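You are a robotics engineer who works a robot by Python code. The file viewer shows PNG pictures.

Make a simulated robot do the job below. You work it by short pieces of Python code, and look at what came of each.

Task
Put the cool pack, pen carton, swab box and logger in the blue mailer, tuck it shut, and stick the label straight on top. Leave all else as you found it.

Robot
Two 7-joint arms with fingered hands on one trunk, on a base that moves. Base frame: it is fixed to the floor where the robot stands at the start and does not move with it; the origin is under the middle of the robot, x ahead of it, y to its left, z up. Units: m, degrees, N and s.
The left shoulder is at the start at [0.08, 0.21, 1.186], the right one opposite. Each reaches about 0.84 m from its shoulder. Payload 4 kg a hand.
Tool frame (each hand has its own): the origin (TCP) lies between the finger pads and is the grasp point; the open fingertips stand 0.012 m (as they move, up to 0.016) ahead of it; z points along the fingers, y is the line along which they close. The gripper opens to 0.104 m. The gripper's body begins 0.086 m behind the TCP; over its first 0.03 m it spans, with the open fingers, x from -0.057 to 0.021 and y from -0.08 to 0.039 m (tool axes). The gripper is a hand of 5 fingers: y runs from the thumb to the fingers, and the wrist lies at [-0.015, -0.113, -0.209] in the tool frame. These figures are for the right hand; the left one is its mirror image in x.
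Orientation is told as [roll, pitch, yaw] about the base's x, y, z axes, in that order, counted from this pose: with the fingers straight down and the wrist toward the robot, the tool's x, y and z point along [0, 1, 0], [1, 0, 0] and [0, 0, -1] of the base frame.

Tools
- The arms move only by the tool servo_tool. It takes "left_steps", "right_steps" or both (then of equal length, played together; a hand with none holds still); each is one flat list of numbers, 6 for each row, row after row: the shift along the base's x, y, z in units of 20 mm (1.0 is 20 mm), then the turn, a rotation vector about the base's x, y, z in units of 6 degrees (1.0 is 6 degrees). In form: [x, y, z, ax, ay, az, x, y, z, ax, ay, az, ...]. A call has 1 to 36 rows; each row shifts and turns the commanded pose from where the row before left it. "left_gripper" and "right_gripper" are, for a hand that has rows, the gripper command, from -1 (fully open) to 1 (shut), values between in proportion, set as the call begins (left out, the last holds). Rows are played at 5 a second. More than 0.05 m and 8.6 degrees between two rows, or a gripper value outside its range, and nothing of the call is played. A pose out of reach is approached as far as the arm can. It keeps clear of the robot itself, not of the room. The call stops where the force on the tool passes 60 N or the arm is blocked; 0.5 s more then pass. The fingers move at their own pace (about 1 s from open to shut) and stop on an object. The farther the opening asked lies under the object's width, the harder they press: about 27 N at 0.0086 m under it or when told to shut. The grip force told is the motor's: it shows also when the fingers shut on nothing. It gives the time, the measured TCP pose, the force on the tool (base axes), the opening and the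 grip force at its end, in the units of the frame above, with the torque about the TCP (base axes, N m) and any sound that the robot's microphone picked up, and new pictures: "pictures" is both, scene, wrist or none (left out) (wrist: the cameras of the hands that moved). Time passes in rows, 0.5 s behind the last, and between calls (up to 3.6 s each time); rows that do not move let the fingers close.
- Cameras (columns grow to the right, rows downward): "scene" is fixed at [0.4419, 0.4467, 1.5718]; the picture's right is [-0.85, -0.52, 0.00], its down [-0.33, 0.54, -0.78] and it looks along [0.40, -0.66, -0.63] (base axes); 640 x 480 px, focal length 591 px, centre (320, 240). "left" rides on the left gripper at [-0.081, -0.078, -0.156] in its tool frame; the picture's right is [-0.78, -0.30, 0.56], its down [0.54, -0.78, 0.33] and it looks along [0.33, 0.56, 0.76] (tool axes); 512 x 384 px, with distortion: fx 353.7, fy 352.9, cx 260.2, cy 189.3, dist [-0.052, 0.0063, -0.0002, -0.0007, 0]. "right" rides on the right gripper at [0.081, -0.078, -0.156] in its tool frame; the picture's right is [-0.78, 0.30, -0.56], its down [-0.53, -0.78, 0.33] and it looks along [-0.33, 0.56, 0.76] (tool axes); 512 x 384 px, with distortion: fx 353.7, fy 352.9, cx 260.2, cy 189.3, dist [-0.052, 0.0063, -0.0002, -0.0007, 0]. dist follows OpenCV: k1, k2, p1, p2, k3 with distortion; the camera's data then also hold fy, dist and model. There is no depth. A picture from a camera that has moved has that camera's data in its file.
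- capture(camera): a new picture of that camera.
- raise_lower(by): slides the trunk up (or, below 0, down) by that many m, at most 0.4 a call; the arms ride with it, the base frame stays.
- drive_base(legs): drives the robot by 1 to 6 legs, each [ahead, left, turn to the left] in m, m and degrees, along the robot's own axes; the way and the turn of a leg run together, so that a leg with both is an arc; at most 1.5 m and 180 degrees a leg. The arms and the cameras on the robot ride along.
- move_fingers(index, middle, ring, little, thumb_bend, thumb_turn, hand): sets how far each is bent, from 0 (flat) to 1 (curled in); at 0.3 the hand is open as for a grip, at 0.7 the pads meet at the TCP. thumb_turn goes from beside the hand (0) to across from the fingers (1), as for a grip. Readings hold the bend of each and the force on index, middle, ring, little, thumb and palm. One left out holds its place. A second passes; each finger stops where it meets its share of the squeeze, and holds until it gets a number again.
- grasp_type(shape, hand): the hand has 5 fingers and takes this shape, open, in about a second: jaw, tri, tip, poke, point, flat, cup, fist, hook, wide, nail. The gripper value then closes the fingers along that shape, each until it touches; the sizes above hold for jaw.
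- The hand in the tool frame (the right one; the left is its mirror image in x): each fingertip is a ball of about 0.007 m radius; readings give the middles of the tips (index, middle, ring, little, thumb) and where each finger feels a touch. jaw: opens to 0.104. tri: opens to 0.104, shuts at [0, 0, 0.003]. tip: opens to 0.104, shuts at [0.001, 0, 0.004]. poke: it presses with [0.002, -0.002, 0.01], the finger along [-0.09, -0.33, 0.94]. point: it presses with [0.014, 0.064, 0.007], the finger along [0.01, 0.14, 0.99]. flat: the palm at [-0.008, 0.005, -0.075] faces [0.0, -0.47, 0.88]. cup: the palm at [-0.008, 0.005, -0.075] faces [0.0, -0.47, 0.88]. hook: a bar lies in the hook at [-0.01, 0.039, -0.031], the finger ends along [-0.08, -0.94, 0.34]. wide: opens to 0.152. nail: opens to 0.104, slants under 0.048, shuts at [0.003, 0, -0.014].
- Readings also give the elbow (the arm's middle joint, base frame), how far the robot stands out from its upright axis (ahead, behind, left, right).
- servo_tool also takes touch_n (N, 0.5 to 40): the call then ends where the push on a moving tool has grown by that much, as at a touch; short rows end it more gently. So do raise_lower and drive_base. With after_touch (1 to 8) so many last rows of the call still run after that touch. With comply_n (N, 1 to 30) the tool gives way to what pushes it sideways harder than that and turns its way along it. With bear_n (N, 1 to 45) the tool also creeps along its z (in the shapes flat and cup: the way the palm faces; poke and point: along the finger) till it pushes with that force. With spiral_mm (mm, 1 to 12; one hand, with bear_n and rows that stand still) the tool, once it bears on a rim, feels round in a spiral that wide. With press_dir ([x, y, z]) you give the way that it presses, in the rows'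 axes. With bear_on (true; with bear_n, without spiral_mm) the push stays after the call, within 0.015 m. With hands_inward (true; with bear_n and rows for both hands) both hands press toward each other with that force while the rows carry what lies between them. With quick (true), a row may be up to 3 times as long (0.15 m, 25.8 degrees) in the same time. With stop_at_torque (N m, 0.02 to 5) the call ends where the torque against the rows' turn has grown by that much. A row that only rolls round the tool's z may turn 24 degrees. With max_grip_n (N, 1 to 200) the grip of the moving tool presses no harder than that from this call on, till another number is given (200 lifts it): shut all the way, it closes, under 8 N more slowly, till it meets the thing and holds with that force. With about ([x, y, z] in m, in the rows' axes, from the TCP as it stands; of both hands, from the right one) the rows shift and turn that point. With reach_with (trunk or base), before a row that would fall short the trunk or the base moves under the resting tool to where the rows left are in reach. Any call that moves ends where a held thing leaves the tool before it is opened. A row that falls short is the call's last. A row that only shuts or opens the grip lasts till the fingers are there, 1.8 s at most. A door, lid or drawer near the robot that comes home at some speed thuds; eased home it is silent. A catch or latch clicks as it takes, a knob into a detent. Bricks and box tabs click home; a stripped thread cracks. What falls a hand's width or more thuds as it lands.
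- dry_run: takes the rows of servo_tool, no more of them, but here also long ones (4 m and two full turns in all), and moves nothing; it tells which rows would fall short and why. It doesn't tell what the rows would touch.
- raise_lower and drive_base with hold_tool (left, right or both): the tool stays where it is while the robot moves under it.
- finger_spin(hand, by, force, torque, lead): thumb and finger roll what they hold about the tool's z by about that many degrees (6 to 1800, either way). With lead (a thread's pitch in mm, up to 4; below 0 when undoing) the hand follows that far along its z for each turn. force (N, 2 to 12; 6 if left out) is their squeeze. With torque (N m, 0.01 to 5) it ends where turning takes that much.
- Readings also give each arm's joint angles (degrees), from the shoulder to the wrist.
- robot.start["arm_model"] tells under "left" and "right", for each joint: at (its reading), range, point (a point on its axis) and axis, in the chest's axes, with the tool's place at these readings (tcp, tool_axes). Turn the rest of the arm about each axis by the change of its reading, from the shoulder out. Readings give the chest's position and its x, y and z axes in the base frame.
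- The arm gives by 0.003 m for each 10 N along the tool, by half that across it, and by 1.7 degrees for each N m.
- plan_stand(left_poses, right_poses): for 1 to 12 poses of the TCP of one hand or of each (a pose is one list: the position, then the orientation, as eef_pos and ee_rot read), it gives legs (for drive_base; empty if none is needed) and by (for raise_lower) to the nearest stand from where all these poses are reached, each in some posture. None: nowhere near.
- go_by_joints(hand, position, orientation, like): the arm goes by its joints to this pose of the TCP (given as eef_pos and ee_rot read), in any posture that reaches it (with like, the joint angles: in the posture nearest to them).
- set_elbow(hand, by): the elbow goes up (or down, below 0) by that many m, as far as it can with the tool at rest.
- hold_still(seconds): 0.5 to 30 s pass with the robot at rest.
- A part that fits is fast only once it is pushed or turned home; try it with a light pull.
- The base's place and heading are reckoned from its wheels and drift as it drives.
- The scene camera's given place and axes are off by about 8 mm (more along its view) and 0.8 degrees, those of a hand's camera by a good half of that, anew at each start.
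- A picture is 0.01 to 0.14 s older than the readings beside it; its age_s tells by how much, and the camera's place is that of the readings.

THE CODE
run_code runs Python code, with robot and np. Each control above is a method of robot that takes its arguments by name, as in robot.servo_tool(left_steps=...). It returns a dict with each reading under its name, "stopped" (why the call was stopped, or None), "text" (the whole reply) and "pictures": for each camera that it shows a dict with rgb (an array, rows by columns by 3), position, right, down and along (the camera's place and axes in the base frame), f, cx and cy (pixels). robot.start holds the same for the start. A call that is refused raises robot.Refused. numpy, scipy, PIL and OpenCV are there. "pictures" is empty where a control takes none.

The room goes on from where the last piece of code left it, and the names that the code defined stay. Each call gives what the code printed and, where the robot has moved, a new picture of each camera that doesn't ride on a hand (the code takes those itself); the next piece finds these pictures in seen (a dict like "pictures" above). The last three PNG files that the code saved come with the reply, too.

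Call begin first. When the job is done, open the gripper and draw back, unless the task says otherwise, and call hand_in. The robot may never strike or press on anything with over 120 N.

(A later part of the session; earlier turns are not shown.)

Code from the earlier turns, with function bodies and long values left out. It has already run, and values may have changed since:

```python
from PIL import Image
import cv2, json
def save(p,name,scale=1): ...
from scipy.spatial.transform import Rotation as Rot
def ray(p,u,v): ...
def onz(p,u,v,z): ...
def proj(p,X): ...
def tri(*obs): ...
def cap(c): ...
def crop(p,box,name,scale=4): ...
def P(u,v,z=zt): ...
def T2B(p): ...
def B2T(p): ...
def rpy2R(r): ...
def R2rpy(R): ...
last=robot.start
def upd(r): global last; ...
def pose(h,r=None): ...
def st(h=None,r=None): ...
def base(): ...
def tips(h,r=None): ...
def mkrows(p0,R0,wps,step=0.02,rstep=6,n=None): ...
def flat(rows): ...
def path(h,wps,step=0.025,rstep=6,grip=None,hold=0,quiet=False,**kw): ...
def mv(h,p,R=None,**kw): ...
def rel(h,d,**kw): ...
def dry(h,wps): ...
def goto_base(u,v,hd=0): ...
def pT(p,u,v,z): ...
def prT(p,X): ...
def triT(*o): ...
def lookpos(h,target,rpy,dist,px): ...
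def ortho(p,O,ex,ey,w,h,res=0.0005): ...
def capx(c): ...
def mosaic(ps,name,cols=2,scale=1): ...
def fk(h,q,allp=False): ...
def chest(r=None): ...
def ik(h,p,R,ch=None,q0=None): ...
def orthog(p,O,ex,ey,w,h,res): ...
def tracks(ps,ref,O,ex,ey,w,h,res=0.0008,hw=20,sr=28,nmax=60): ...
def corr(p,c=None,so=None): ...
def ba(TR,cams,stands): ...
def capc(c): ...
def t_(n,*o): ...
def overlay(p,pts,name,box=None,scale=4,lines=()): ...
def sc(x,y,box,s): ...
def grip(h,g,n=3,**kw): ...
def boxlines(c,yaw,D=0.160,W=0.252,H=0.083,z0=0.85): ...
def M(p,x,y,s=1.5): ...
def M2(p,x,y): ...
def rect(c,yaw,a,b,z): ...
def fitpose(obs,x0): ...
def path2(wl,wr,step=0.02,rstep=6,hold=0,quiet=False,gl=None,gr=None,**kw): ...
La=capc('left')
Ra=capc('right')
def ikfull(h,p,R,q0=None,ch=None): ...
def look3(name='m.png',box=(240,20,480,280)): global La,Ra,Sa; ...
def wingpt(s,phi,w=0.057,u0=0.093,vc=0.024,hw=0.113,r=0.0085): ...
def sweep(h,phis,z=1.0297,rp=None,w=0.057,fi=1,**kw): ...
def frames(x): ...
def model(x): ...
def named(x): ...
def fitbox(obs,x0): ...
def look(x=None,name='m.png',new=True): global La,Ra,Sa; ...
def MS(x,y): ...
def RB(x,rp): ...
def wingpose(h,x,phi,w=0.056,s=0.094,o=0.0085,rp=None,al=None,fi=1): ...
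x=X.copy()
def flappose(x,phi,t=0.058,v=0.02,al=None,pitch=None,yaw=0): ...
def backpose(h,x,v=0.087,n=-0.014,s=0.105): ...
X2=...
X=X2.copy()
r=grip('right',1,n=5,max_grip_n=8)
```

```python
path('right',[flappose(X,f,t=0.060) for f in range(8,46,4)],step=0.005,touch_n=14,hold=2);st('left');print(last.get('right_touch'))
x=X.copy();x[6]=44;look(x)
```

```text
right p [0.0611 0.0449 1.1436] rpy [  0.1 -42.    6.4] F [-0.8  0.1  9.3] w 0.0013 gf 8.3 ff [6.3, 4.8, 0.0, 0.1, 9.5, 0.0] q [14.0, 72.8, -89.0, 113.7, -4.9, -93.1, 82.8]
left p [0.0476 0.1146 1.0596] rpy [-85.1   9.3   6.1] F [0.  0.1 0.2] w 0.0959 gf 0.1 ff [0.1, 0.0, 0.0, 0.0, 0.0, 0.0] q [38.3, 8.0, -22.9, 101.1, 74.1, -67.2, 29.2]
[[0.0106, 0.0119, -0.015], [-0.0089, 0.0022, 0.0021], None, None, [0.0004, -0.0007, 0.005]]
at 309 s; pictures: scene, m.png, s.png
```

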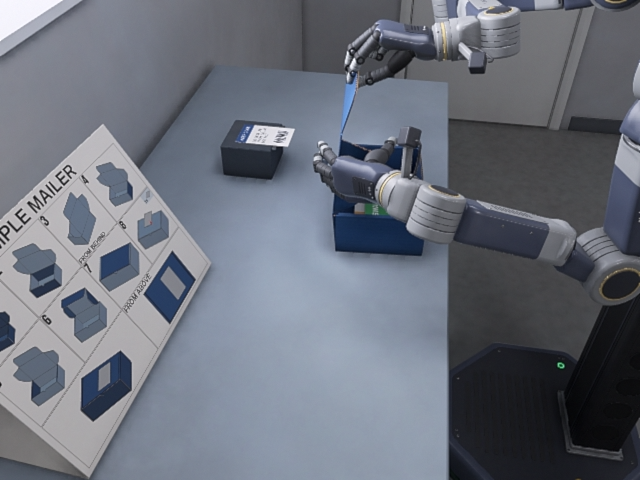

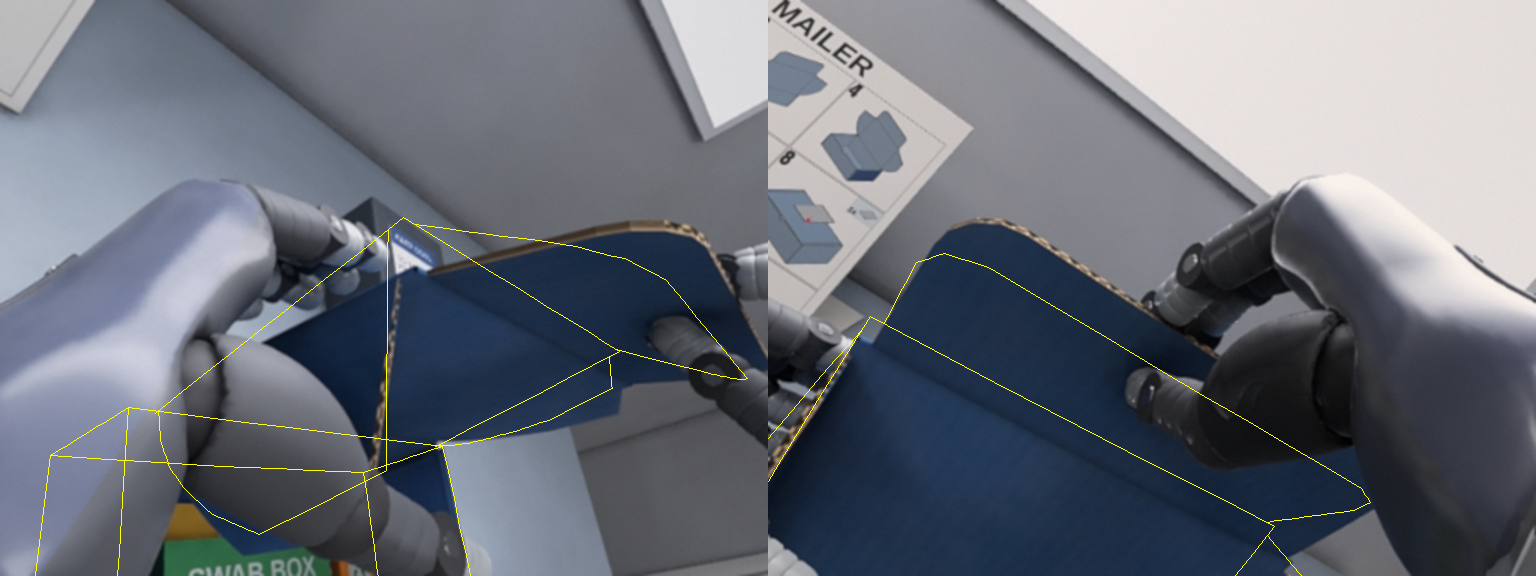

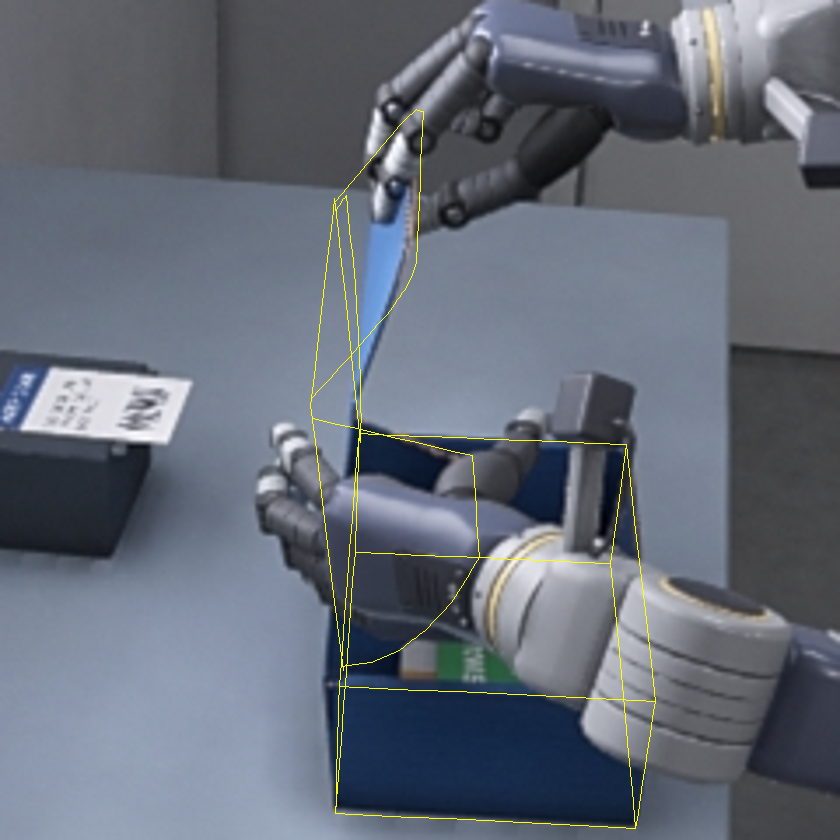

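```python
def fp2(f,t=0.060,pitch=None):
    p,R=flappose(X,f,t=t,pitch=pitch);return p+[0.004,0,0],R
path('right',[fp2(f,pitch=-42-0.2*(f-44)) for f in range(48,65,4)],step=0.004,touch_n=8,hold=3);st('left');print(last.get('right_touch'))
x=X.copy();x[6]=64;look(x)
```

```text
right p [0.0525 0.0443 1.126 ] rpy [  0.5 -46.5   5.7] F [-0.5 -0.8 14.7] w 0.0013 gf 7.6 ff [6.4, 6.9, 6.7, 0.0, 6.7, 0.0] q [14.3, 70.2, -95.8, 114.2, -14.1, -94.4, 87.9]
left p [0.0466 0.1145 1.059 ] rpy [-85.1   9.3   6.1] F [ 0.  -0.2  0.8] w 0.0959 gf 0.1 ff [0.1, 0.1, 0.1, 0.0, 0.0, 0.1] q [38.3, 8.2, -23.0, 101.1, 74.0, -67.2, 29.5]
[[0.009, 0.0036, 0.0031], [-0.0092, 0.0039, 0.0033], [-0.0293, 0.0072, -0.0377], None, [0.0014, 0.0004, 0.0042]]
at 314 s; pictures: scene, m.png, s.png
```

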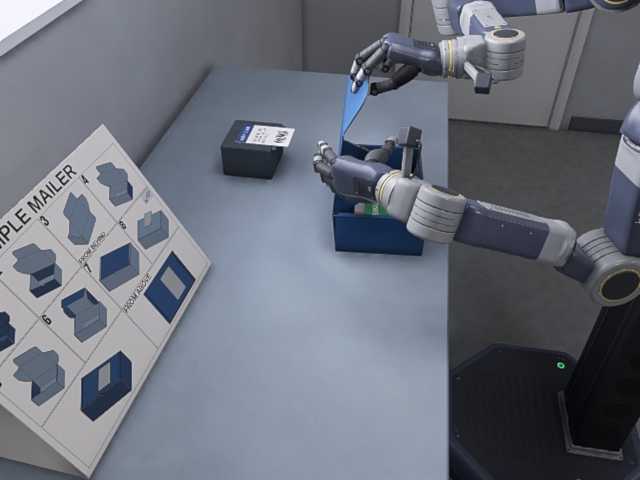

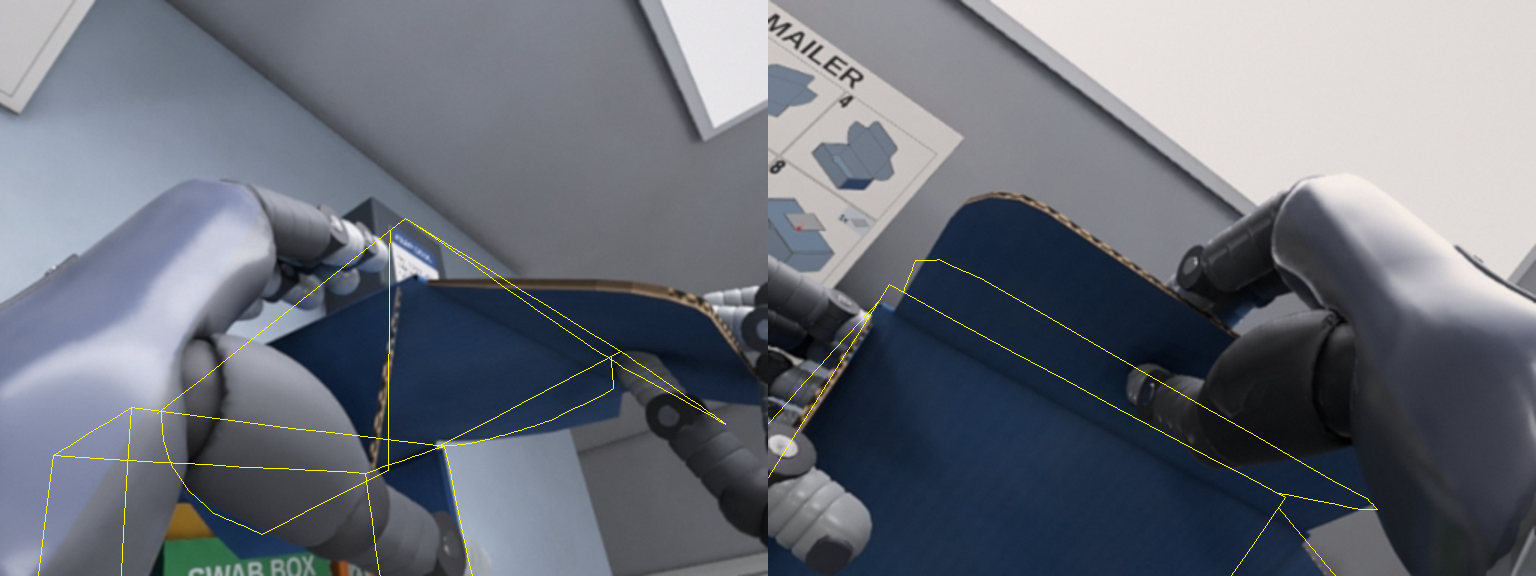

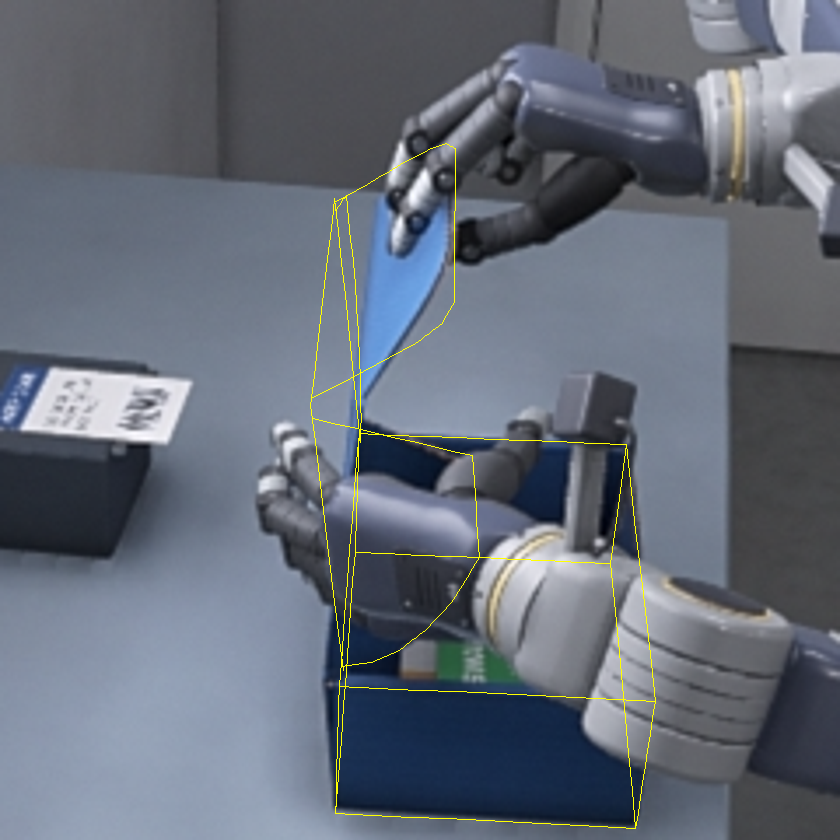

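```python
def toB(P,x=None):
    x=X if x is None else x
    return (np.array(P)-[x[0],x[1],0.85])@Rot.from_euler('z',x[2],degrees=True).as_matrix()
c=t_('lidL',M(La,418,277),M(Ra,885,306),MS(360,402));print(toB(c))
f=t_('flap corner',M(La,690,298),M(Ra,995,194));print(toB(f))
print(toB(tips('right')),toB(pose('right')[0]),last['right_wrist_torque'])
```

```text
lidL [0.0681 0.136  1.0885] [0.0017, 0.0013, 0.001]
[0.0747 0.1093 0.2385]
flap corner [0.0347 0.1203 1.1531] [0.0006, 0.0006]
[0.0399 0.0974 0.3031]
[[ 0.0585  0.0291  0.2779]
 [ 0.0572  0.0105  0.2799]
 [-0.0016 -0.0056  0.3183]
 [-0.006  -0.0169  0.3187]
 [ 0.0473  0.0207  0.2707]] [0.0493 0.0199 0.276 ] [-0.01, -0.11, -0.03]
at 314 s; pictures: none, as the robot has not moved
```

```python
def about_crease(h,c,dphi,ratio=1.0,n=None,shift=(0,0,0)):
    Bx=frames(X)[0];c=Bx(*c);ax=-(Bx(0,1,0)-Bx(0,0,0));p,R=pose(h);n=n or max(1,int(abs(dphi)/3));w=[]
    for k in range(1,n+1):
        a=np.radians(dphi*k/n)
        w.append((c+Rot.from_rotvec(ax*a).apply(p-c)+np.array(shift)*k/n,Rot.from_rotvec(ax*a*ratio).as_matrix()@R))
    return w
path('right',about_crease('right',(0.075,0,0.2385),24,0.6),step=0.004,touch_n=6,hold=3);print(last.get('right_touch'),last['right_wrist_torque'])
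x=X.copy();x[3]=1.5;x[6]=51;look(x)
```

```text
right p [0.0413 0.0439 1.1079] rpy [  0.7 -60.6   5.8] F [-1.2 -0.1  8.5] w 0.0008 gf 8.3 ff [6.6, 6.2, 0.1, 0.1, 6.2, 0.0] q [14.3, 66.1, -111.3, 111.0, -36.7, -98.4, 98.9]
[[0.0103, 0.005, 0.0049], [-0.0075, 0.0041, 0.0034], None, None, [0.0009, 0.0011, 0.0017]] [0.01, -0.07, 0.03]
at 319 s; pictures: scene, m.png, s.png
```

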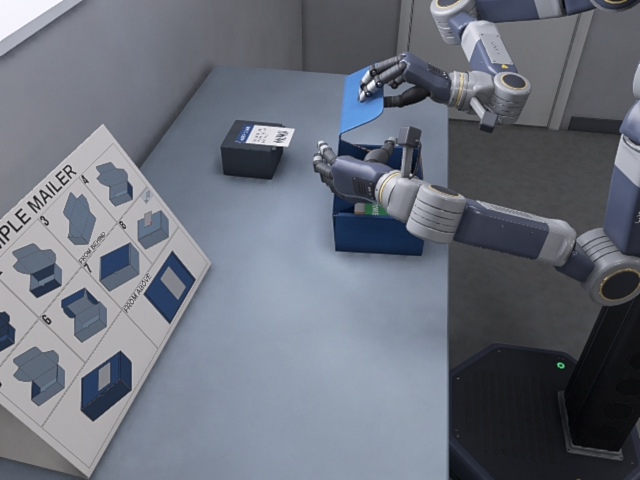

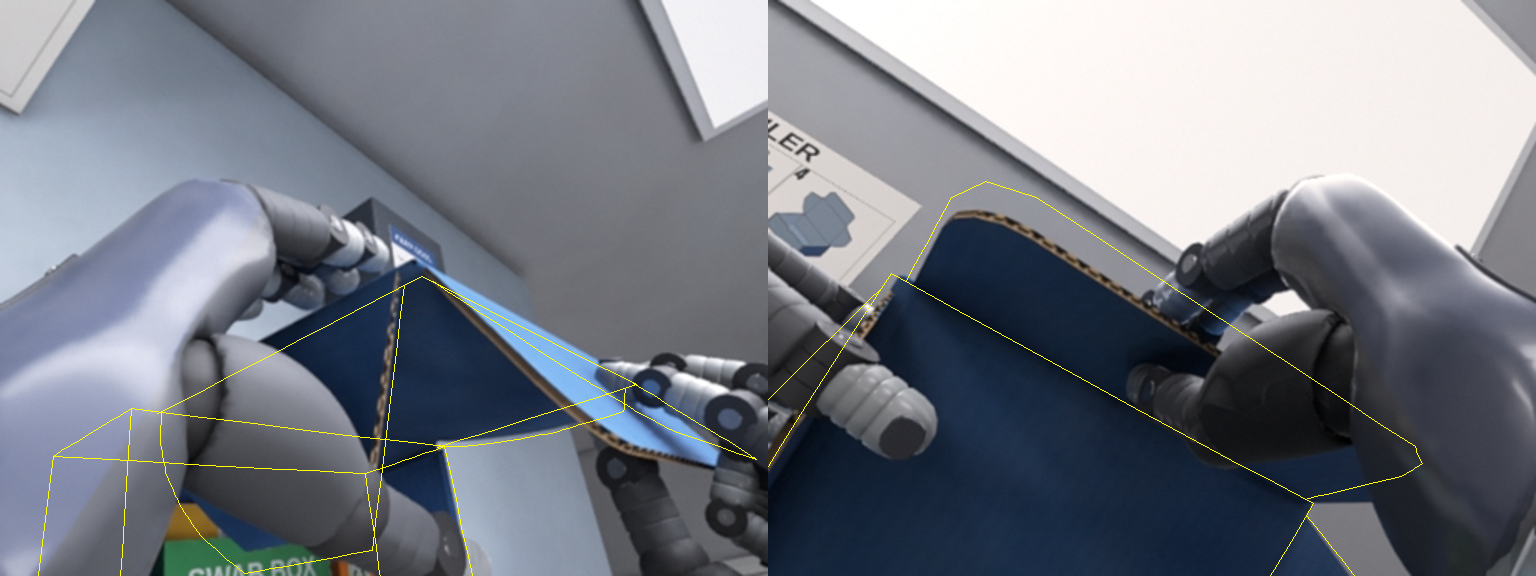

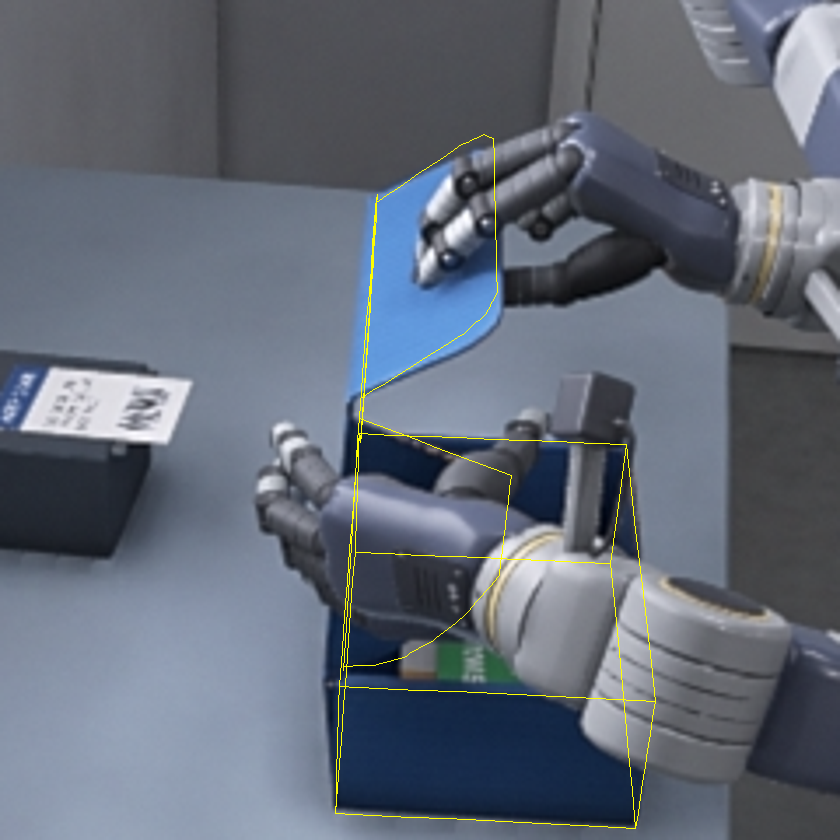

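```python
path('right',about_crease('right',(0.079,0,0.2385),38,0.62,shift=(0.008,0.001,0)),step=0.004,touch_n=6,hold=3);print(last.get('right_touch'),last['right_wrist_torque']);st('left')
print(toB(tips('right')))
x=X.copy();x[3]=-3;x[6]=103;look(x)
```

```text
right p [0.0444 0.0429 1.0777] rpy [  2.  -84.2   4.3] F [-1.   0.7  6.8] w 0.0 gf 8.3 ff [6.6, 7.7, 0.1, 0.0, 7.5, 0.1] q [16.1, 50.3, -117.5, 89.6, -73.8, -97.1, 110.7]
[[0.009, 0.0053, 0.0071], [-0.0079, 0.0044, 0.0057], None, None, [0.0006, -0.0002, 0.0015]] [0.05, -0.13, 0.01]
left p [0.0472 0.1147 1.0588] rpy [-85.1   9.3   6.1] F [ 0.2 -1.4 -0.9] w 0.0959 gf 0.1 ff [0.0, 0.0, 0.1, 0.0, 0.1, 0.0] q [38.3, 8.1, -22.9, 101.2, 74.0, -67.3, 29.5]
[[ 0.0473  0.0285  0.2359]
 [ 0.0466  0.0113  0.2348]
 [-0.025  -0.0061  0.2301]
 [-0.0305 -0.0176  0.2296]
 [ 0.0427  0.0203  0.222 ]]
Traceback (most recent call last):
  File "code67", line 3, in <module>
    x=X.copy();x[3]=-3;x[6]=103;look(x)
                                ~~~~^^^
  File "code49", line 39, in look
    mosaic([overlay(La,[],None,None,1.5,L),overlay(Ra,[],None,None,1.5,L)],name)
                                           ~~~~~~~^^^^^^^^^^^^^^^^^^^^^^^
  File "code16", line 12, in overlay
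    for t in np.arange(0,1,0.125): cv2.line(I,px(a+(b-a)*t),px(a+(b-a)*(t+0.125)),(255,255,0),1)
                                   ~~~~~~~~^^^^^^^^^^^^^^^^^^^^^^^^^^^^^^^^^^^^^^^^^^^^^^^^^^^^^
cv2.error: OpenCV(4.12.0) :-1: error: (-5:Bad argument) in function 'line'
> Overload resolution failed:
>  - Can't parse 'pt2'. Sequence item with index 0 has a wrong type
>  - Can't parse 'pt2'. Sequence item with index 0 has a wrong type
at 324 s; pictures: scene
```

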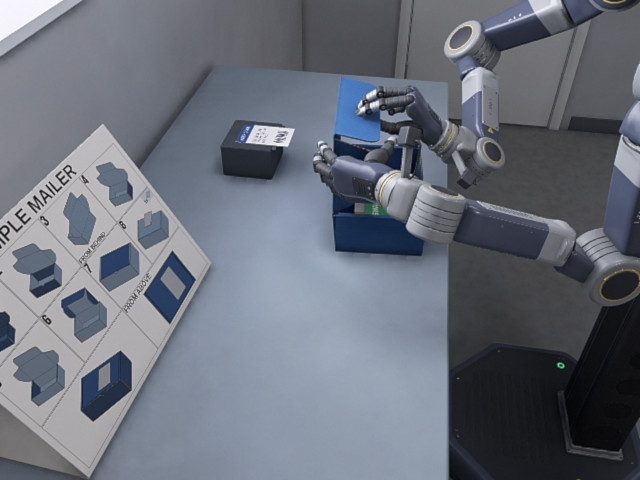

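```python
def overlay(p,pts,name,box=None,scale=4,lines=()):
    im=p['rgb'];box=box or (0,0,im.shape[1],im.shape[0])
    I=np.array(Image.fromarray(im).crop(box).resize((int((box[2]-box[0])*scale),int((box[3]-box[1])*scale)),Image.BICUBIC))
    def px(X):
        d=T2B(X)-p['position'];z=d@p['along']
        if z<0.02 or np.linalg.norm(d)/z>1.7: return None
        uv=prT(p,X);return (int(round((uv[0]+0.5-box[0])*scale)),int(round((uv[1]+0.5-box[1])*scale)))
    for X in pts:
        if px(X): cv2.circle(I,px(X),3,(255,0,0),-1)
    for L in lines:
        for a,b in zip(L[:-1],L[1:]):
            a=np.array(a,float);b=np.array(b,float)
            for t in np.arange(0,1,0.125):
                u,v=px(a+(b-a)*t),px(a+(b-a)*(t+0.125))
                if u and v: cv2.line(I,u,v,(255,255,0),1)
    if name: Image.fromarray(I).save(name)
    return I
look(x)
```

```text
at 326 s; pictures: m.png, s.png
```

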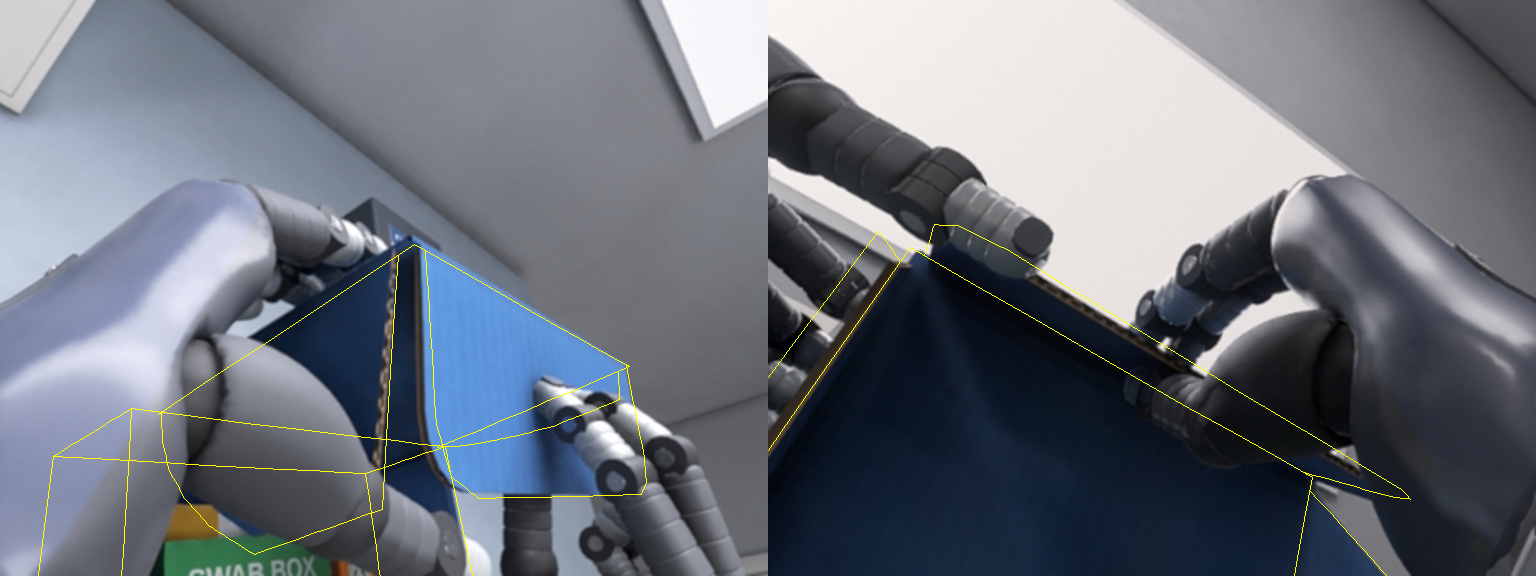

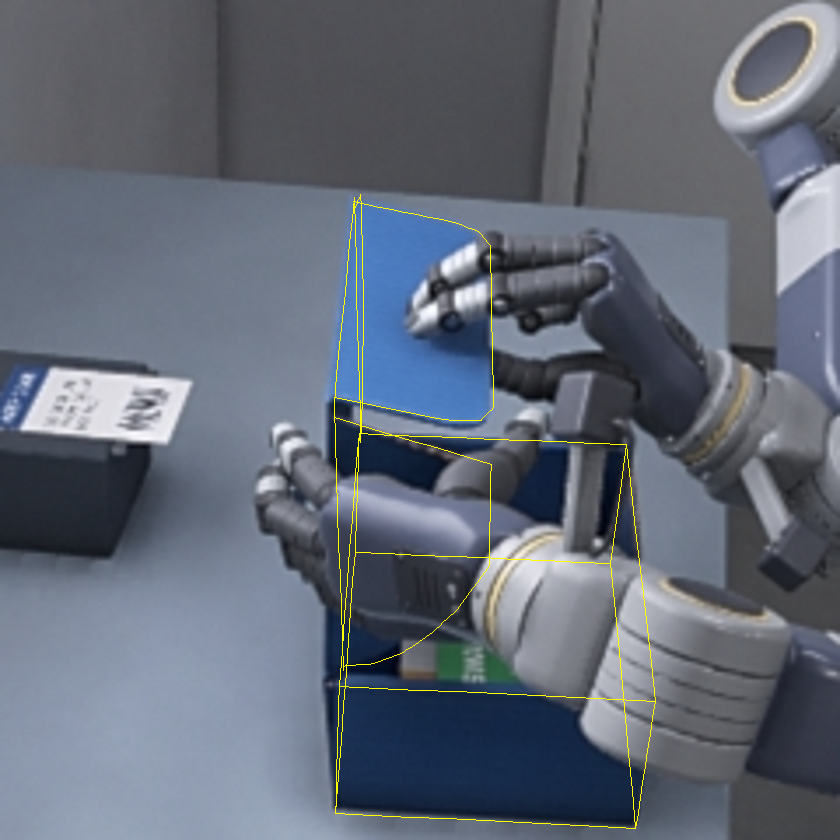

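```python
x=X.copy();x[3]=-1
mv('left',*backpose('left',x,n=-0.014-0.009,s=0.108),step=0.003,touch_n=2.5,hold=2);print(toB(tips('left')))
r=upd(robot.move_fingers(hand='right',thumb_bend=0.3));r=upd(robot.hold_still(seconds=1));st();print(toB(tips('right')),r['right_bend'],r.get('right_touch'))
x[3]=-3;x[6]=103;look(x)
```

```text
left p [0.0398 0.1145 1.0558] rpy [-85.    2.3   6.4] F [ 1.5  0.3 -1.1] w 0.0959 gf 0.2 ff [1.8, 0.0, 0.1, 0.1, 0.1, 0.1] q [38.7, 4.7, -22.1, 101.1, 78.4, -65.2, 18.4]
STOPPED stopped in row 5 (left hand): the force on the tool changed by as much as was asked; the commanded pose now lies on the row's line, as far along as the tool got
[[ 0.1036  0.088   0.2093]
 [ 0.1029  0.0882  0.1919]
 [ 0.103   0.0946  0.176 ]
 [ 0.0995  0.1154  0.1621]
 [-0.0148  0.0893  0.2079]]
left p [0.0401 0.1147 1.0558] rpy [-85.    2.1   6.5] F [2.5 2.1 0. ] w 0.0956 gf 0.0 ff [2.8, 0.0, 0.0, 0.0, 0.1, 0.1] q [38.7, 4.8, -22.1, 101.1, 78.5, -65.2, 18.3]
right p [0.044  0.0429 1.0777] rpy [  2.9 -84.4   3.5] F [-2.8 -0.6  2.4] w 0.0541 gf 1.0 ff [1.1, 1.5, 0.0, 0.0, 0.0, 0.0] q [16.2, 50.3, -117.7, 89.8, -74.1, -97.4, 110.7]
[[ 0.0476  0.0295  0.2377]
 [ 0.0471  0.0112  0.2377]
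 [-0.0254 -0.0061  0.2298]
 [-0.0308 -0.0176  0.2293]
 [ 0.0375  0.0123  0.1719]] [0.62, 0.65, 1.0, 1.0, 0.33, 1.0] [[0.0095, 0.0065, 0.0076], [-0.0085, 0.0064, 0.0069], None, None, None]
at 332 s; pictures: scene, m.png, s.png
```

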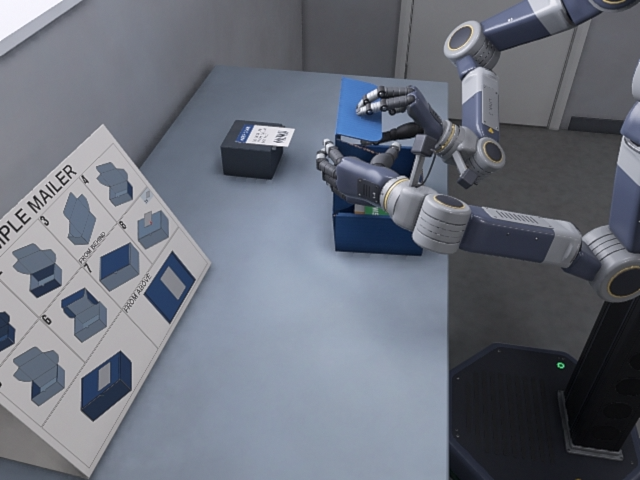

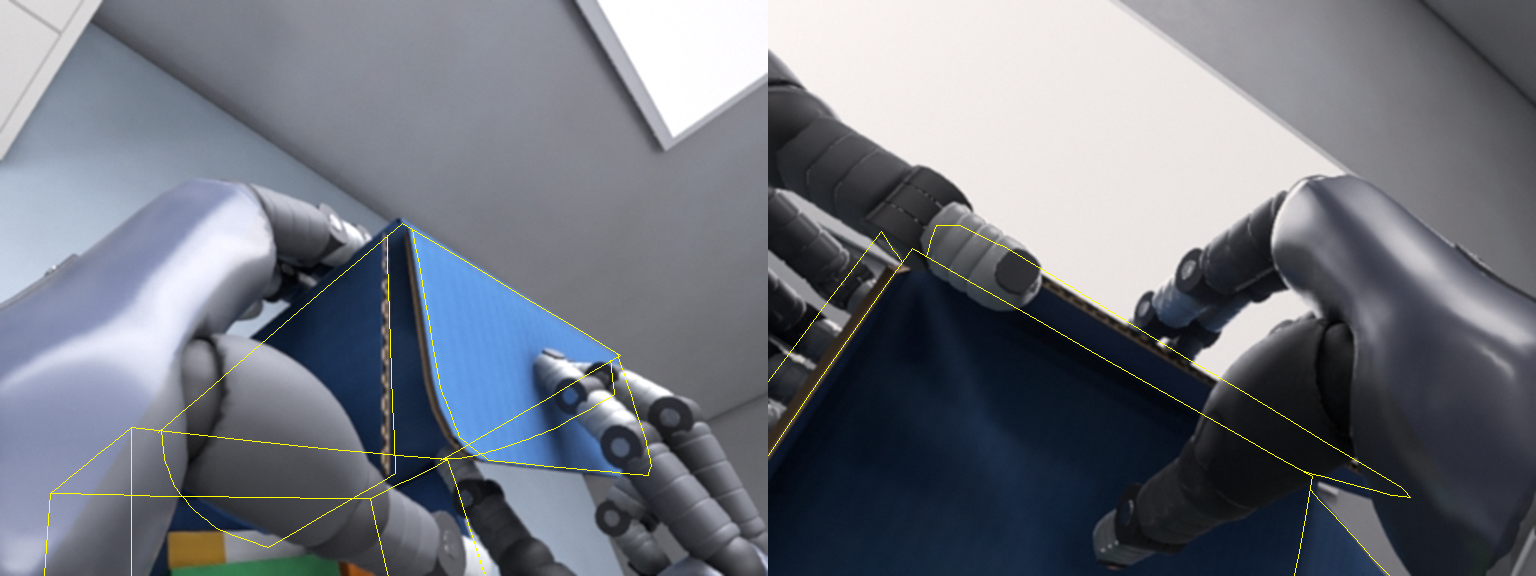

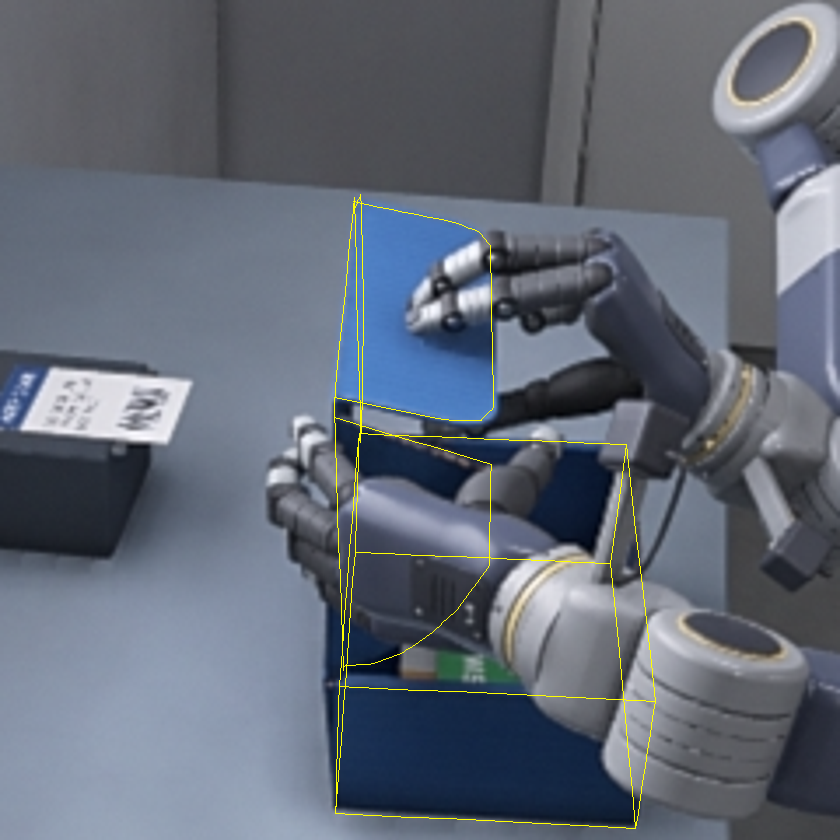

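```python
def tipon(h,pb,rp,idx=(0,1)):
    R=RB(X,rp);off=np.array(last[h+'_fingertips'])[list(idx)].mean(0)
    return frames(X)[0](*pb)-R@off,R
def flaptip(th,t,c=(0.088,0.2385),v=0.02,o=0.0085):
    a=np.radians(th);return (c[0]-t*np.sin(a)+o*np.cos(a),v,c[1]+t*np.cos(a)+o*np.sin(a))
w=[tipon('right',flaptip(th,np.interp(th,[103,120,145],[0.04,0.048,0.052])),[0,np.interp(th,[103,145],[-84,-72]),0]) for th in np.arange(106,146,3.)]
path('right',w,step=0.004,touch_n=8,hold=3);st('left');print(toB(tips('right')))
x[6]=147;look(x)
```

```text
right p [0.0447 0.0418 1.0486] rpy [ -0.4 -73.7   6.4] F [-4.4 -1.6  4.7] w 0.0583 gf 3.3 ff [0.4, 6.1, 0.1, 0.0, 0.1, 0.0] q [18.4, 48.4, -116.7, 93.6, -66.6, -92.8, 107.1]
STOPPED stopped in row 15 (right hand): the force on the tool changed by as much as was asked; the commanded pose now lies on the row's line, as far along as the tool got
left p [0.0407 0.1157 1.0559] rpy [-85.    2.1   6.4] F [4.3 1.4 0.1] w 0.098 gf 0.1 ff [3.7, 0.1, 0.1, 0.1, 0.0, 0.0] q [38.6, 5.0, -22.1, 100.8, 78.5, -65.1, 18.3]
STOPPED stopped in row 15 (right hand): the force on the tool changed by as much as was asked; the commanded pose now lies on the row's line, as far along as the tool got
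[[ 0.052   0.0301  0.211 ]
 [ 0.0544  0.0121  0.2151]
 [-0.0234 -0.0068  0.2132]
 [-0.0289 -0.0183  0.2137]
 [ 0.0277  0.0108  0.1444]]
at 337 s; pictures: scene, m.png, s.png
```

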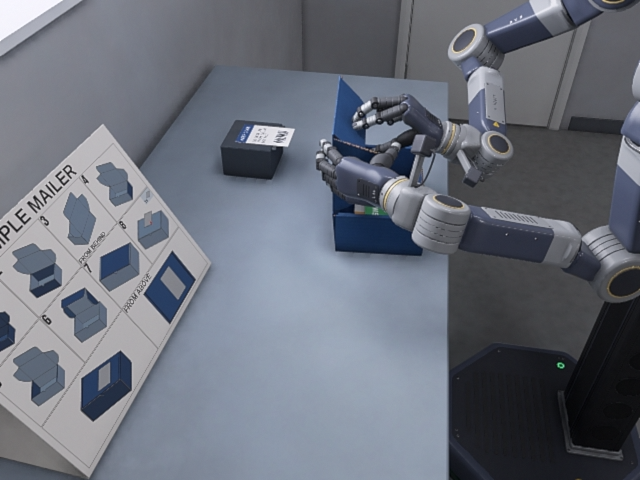

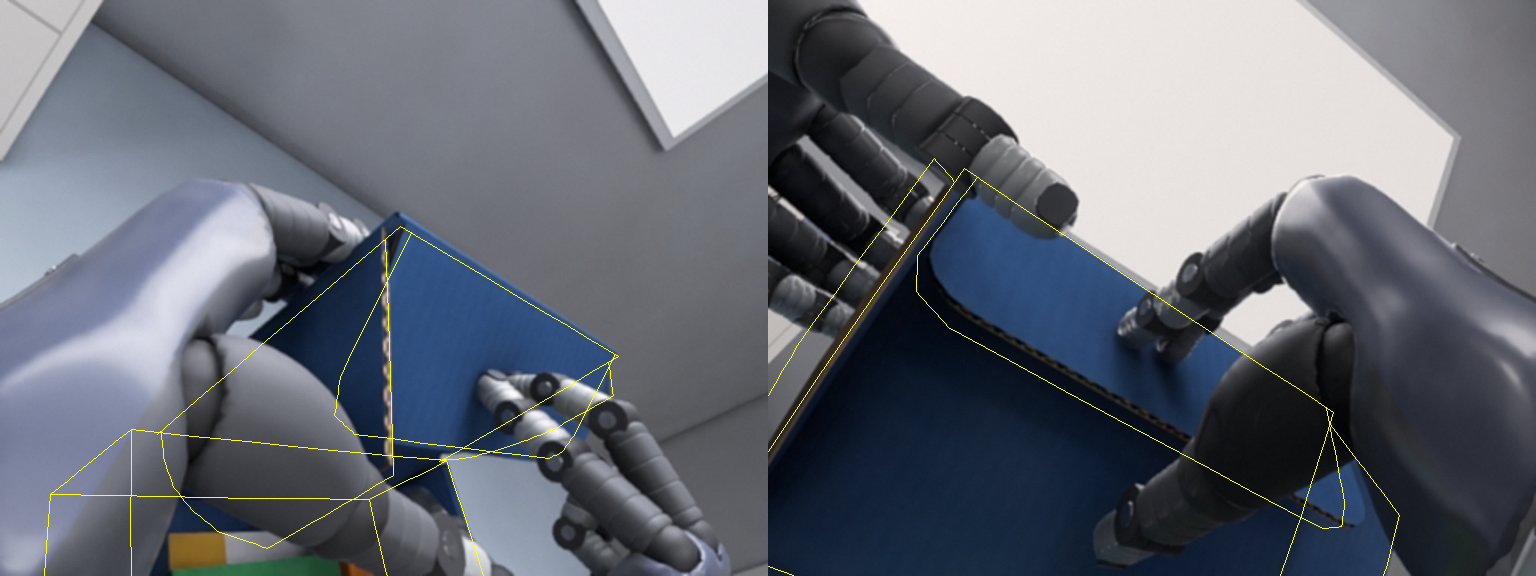

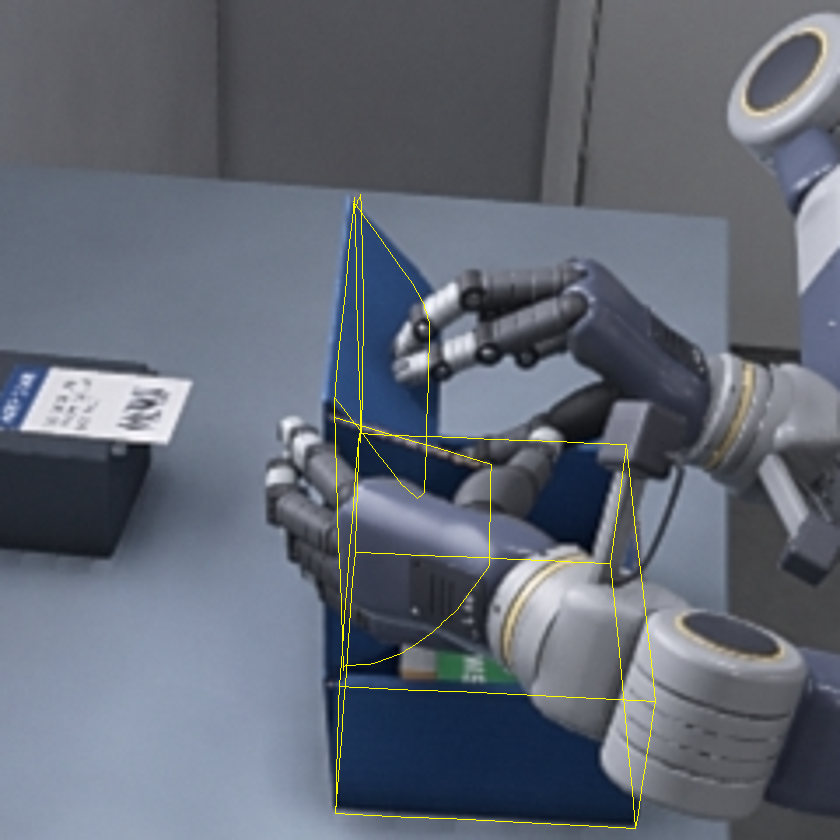

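```python
w=[tipon('right',flaptip(th,0.048),[0,-72,0]) for th in [125,115,105,95,85,75]]
path('right',w,step=0.006,hold=3);st('left');print(toB(tips('right')))
x[6]=95;look(x)
```

```text
right p [0.0368 0.0416 1.092 ] rpy [ -0.4 -71.5   6.5] F [ 0.1 -0.6 -0.4] w 0.0585 gf 0.0 ff [0.1, 0.0, 0.0, 0.1, 0.0, 0.1] q [19.7, 50.6, -112.9, 103.5, -62.5, -91.7, 98.1]
left p [0.0407 0.1155 1.0559] rpy [-85.    2.1   6.6] F [1.  1.3 0.6] w 0.0979 gf 0.0 ff [0.5, 0.1, 0.0, 0.0, 0.0, 0.0] q [38.6, 4.8, -22.1, 101.0, 78.5, -65.1, 18.3]
[[ 0.045   0.0288  0.2523]
 [ 0.0459  0.0114  0.2573]
 [-0.0307 -0.0063  0.259 ]
 [-0.0361 -0.0177  0.2598]
 [ 0.0155  0.0117  0.1875]]
at 343 s; pictures: scene, m.png, s.png
```

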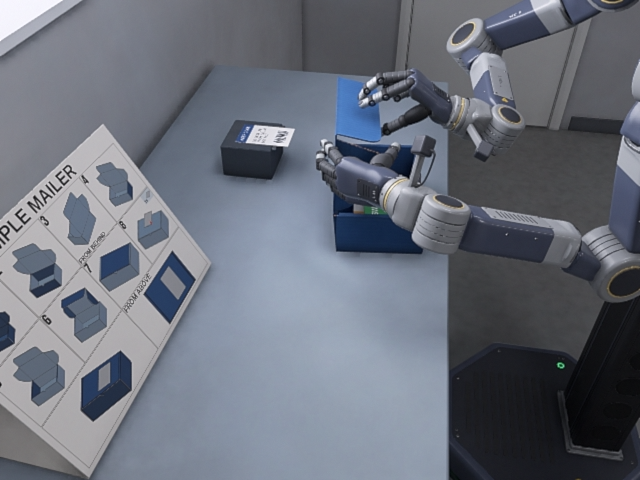

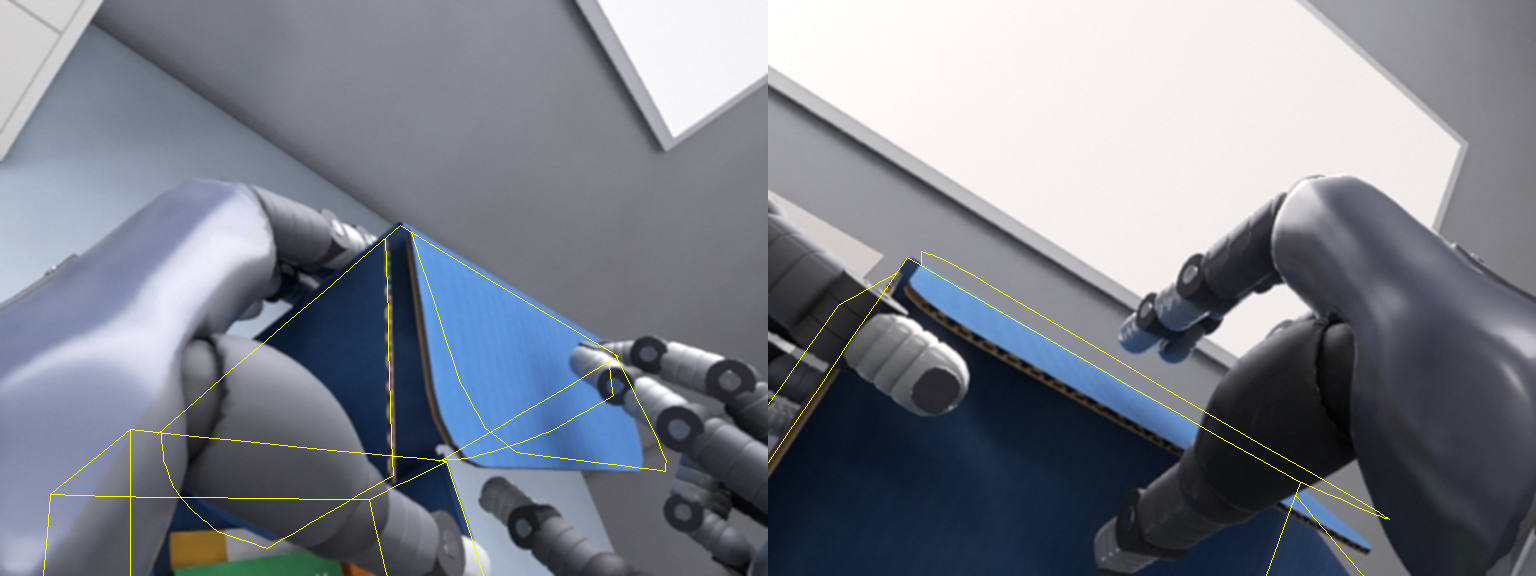

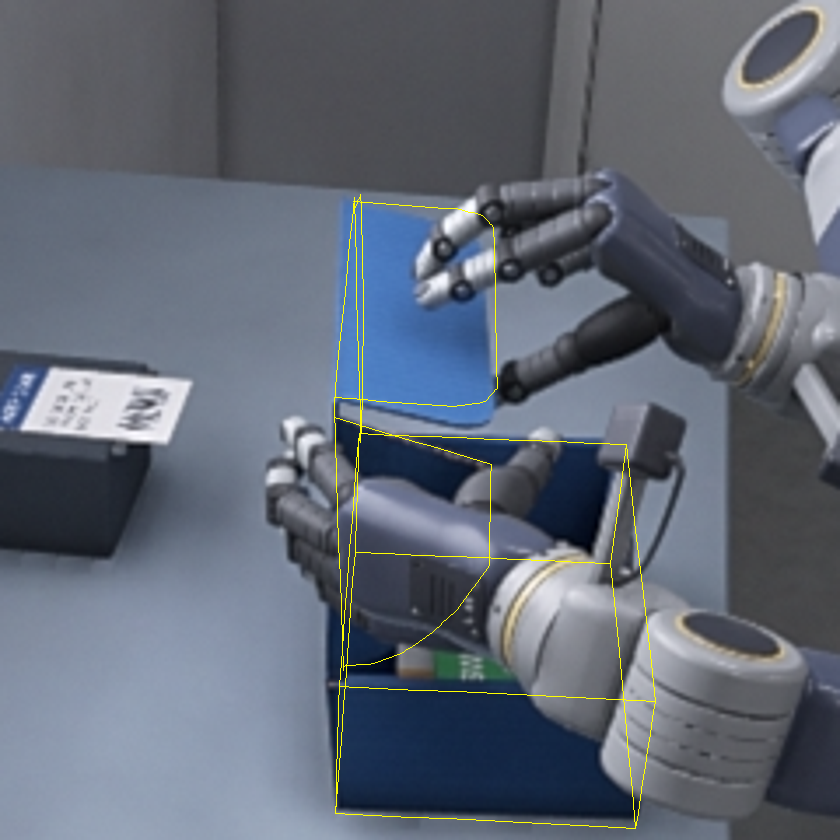

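```python
c=(0.091,0.2385)
w=[tipon('right',flaptip(th,0.056,c),[0,-72,0]) for th in [85,100,110,118,125,131,136,140,144]]
path('right',w,step=0.004,touch_n=10,hold=3);st('left');T_=toB(tips('right'))[:2];print(T_)
d=T_[:,[0,2]]-c;print(np.degrees(np.arctan2(-d[:,0],d[:,1])+np.arcsin(0.0085/np.linalg.norm(d,axis=1))))
x[6]=147;look(x,'m0.png')
w=[tipon('right',flaptip(th,0.056,c),[0,-70,0]) for th in [130,115,100,85]]
path('right',w,step=0.006,hold=3)
x[6]=112;look(x)
```

```text
right p [0.0392 0.0386 1.0386] rpy [  1.3 -72.4   4.8] F [-2.7 -0.8  6.2] w 0.0651 gf 3.0 ff [0.0, 6.0, 0.0, 0.1, 0.0, 0.0] q [19.6, 47.1, -117.5, 93.7, -66.9, -92.3, 107.7]
left p [0.0408 0.1156 1.056 ] rpy [-85.    2.    6.4] F [2.4 0.8 0.2] w 0.0979 gf 0.1 ff [2.3, 0.0, 0.0, 0.0, 0.0, 0.1] q [38.6, 5.0, -22.1, 100.8, 78.5, -65.1, 18.4]
[[0.0495 0.0268 0.2059]
 [0.0487 0.0083 0.2068]]
[137.4358 136.1176]
right p [0.0287 0.041  1.0821] rpy [ -0.5 -69.6   6.8] F [-0.6 -0.5 -0.5] w 0.0627 gf 0.1 ff [0.0, 0.0, 0.1, 0.1, 0.0, 0.0] q [20.2, 49.5, -114.3, 104.2, -62.2, -92.3, 97.8]
at 354 s; pictures: scene, m0.png, m.png, s.png
```

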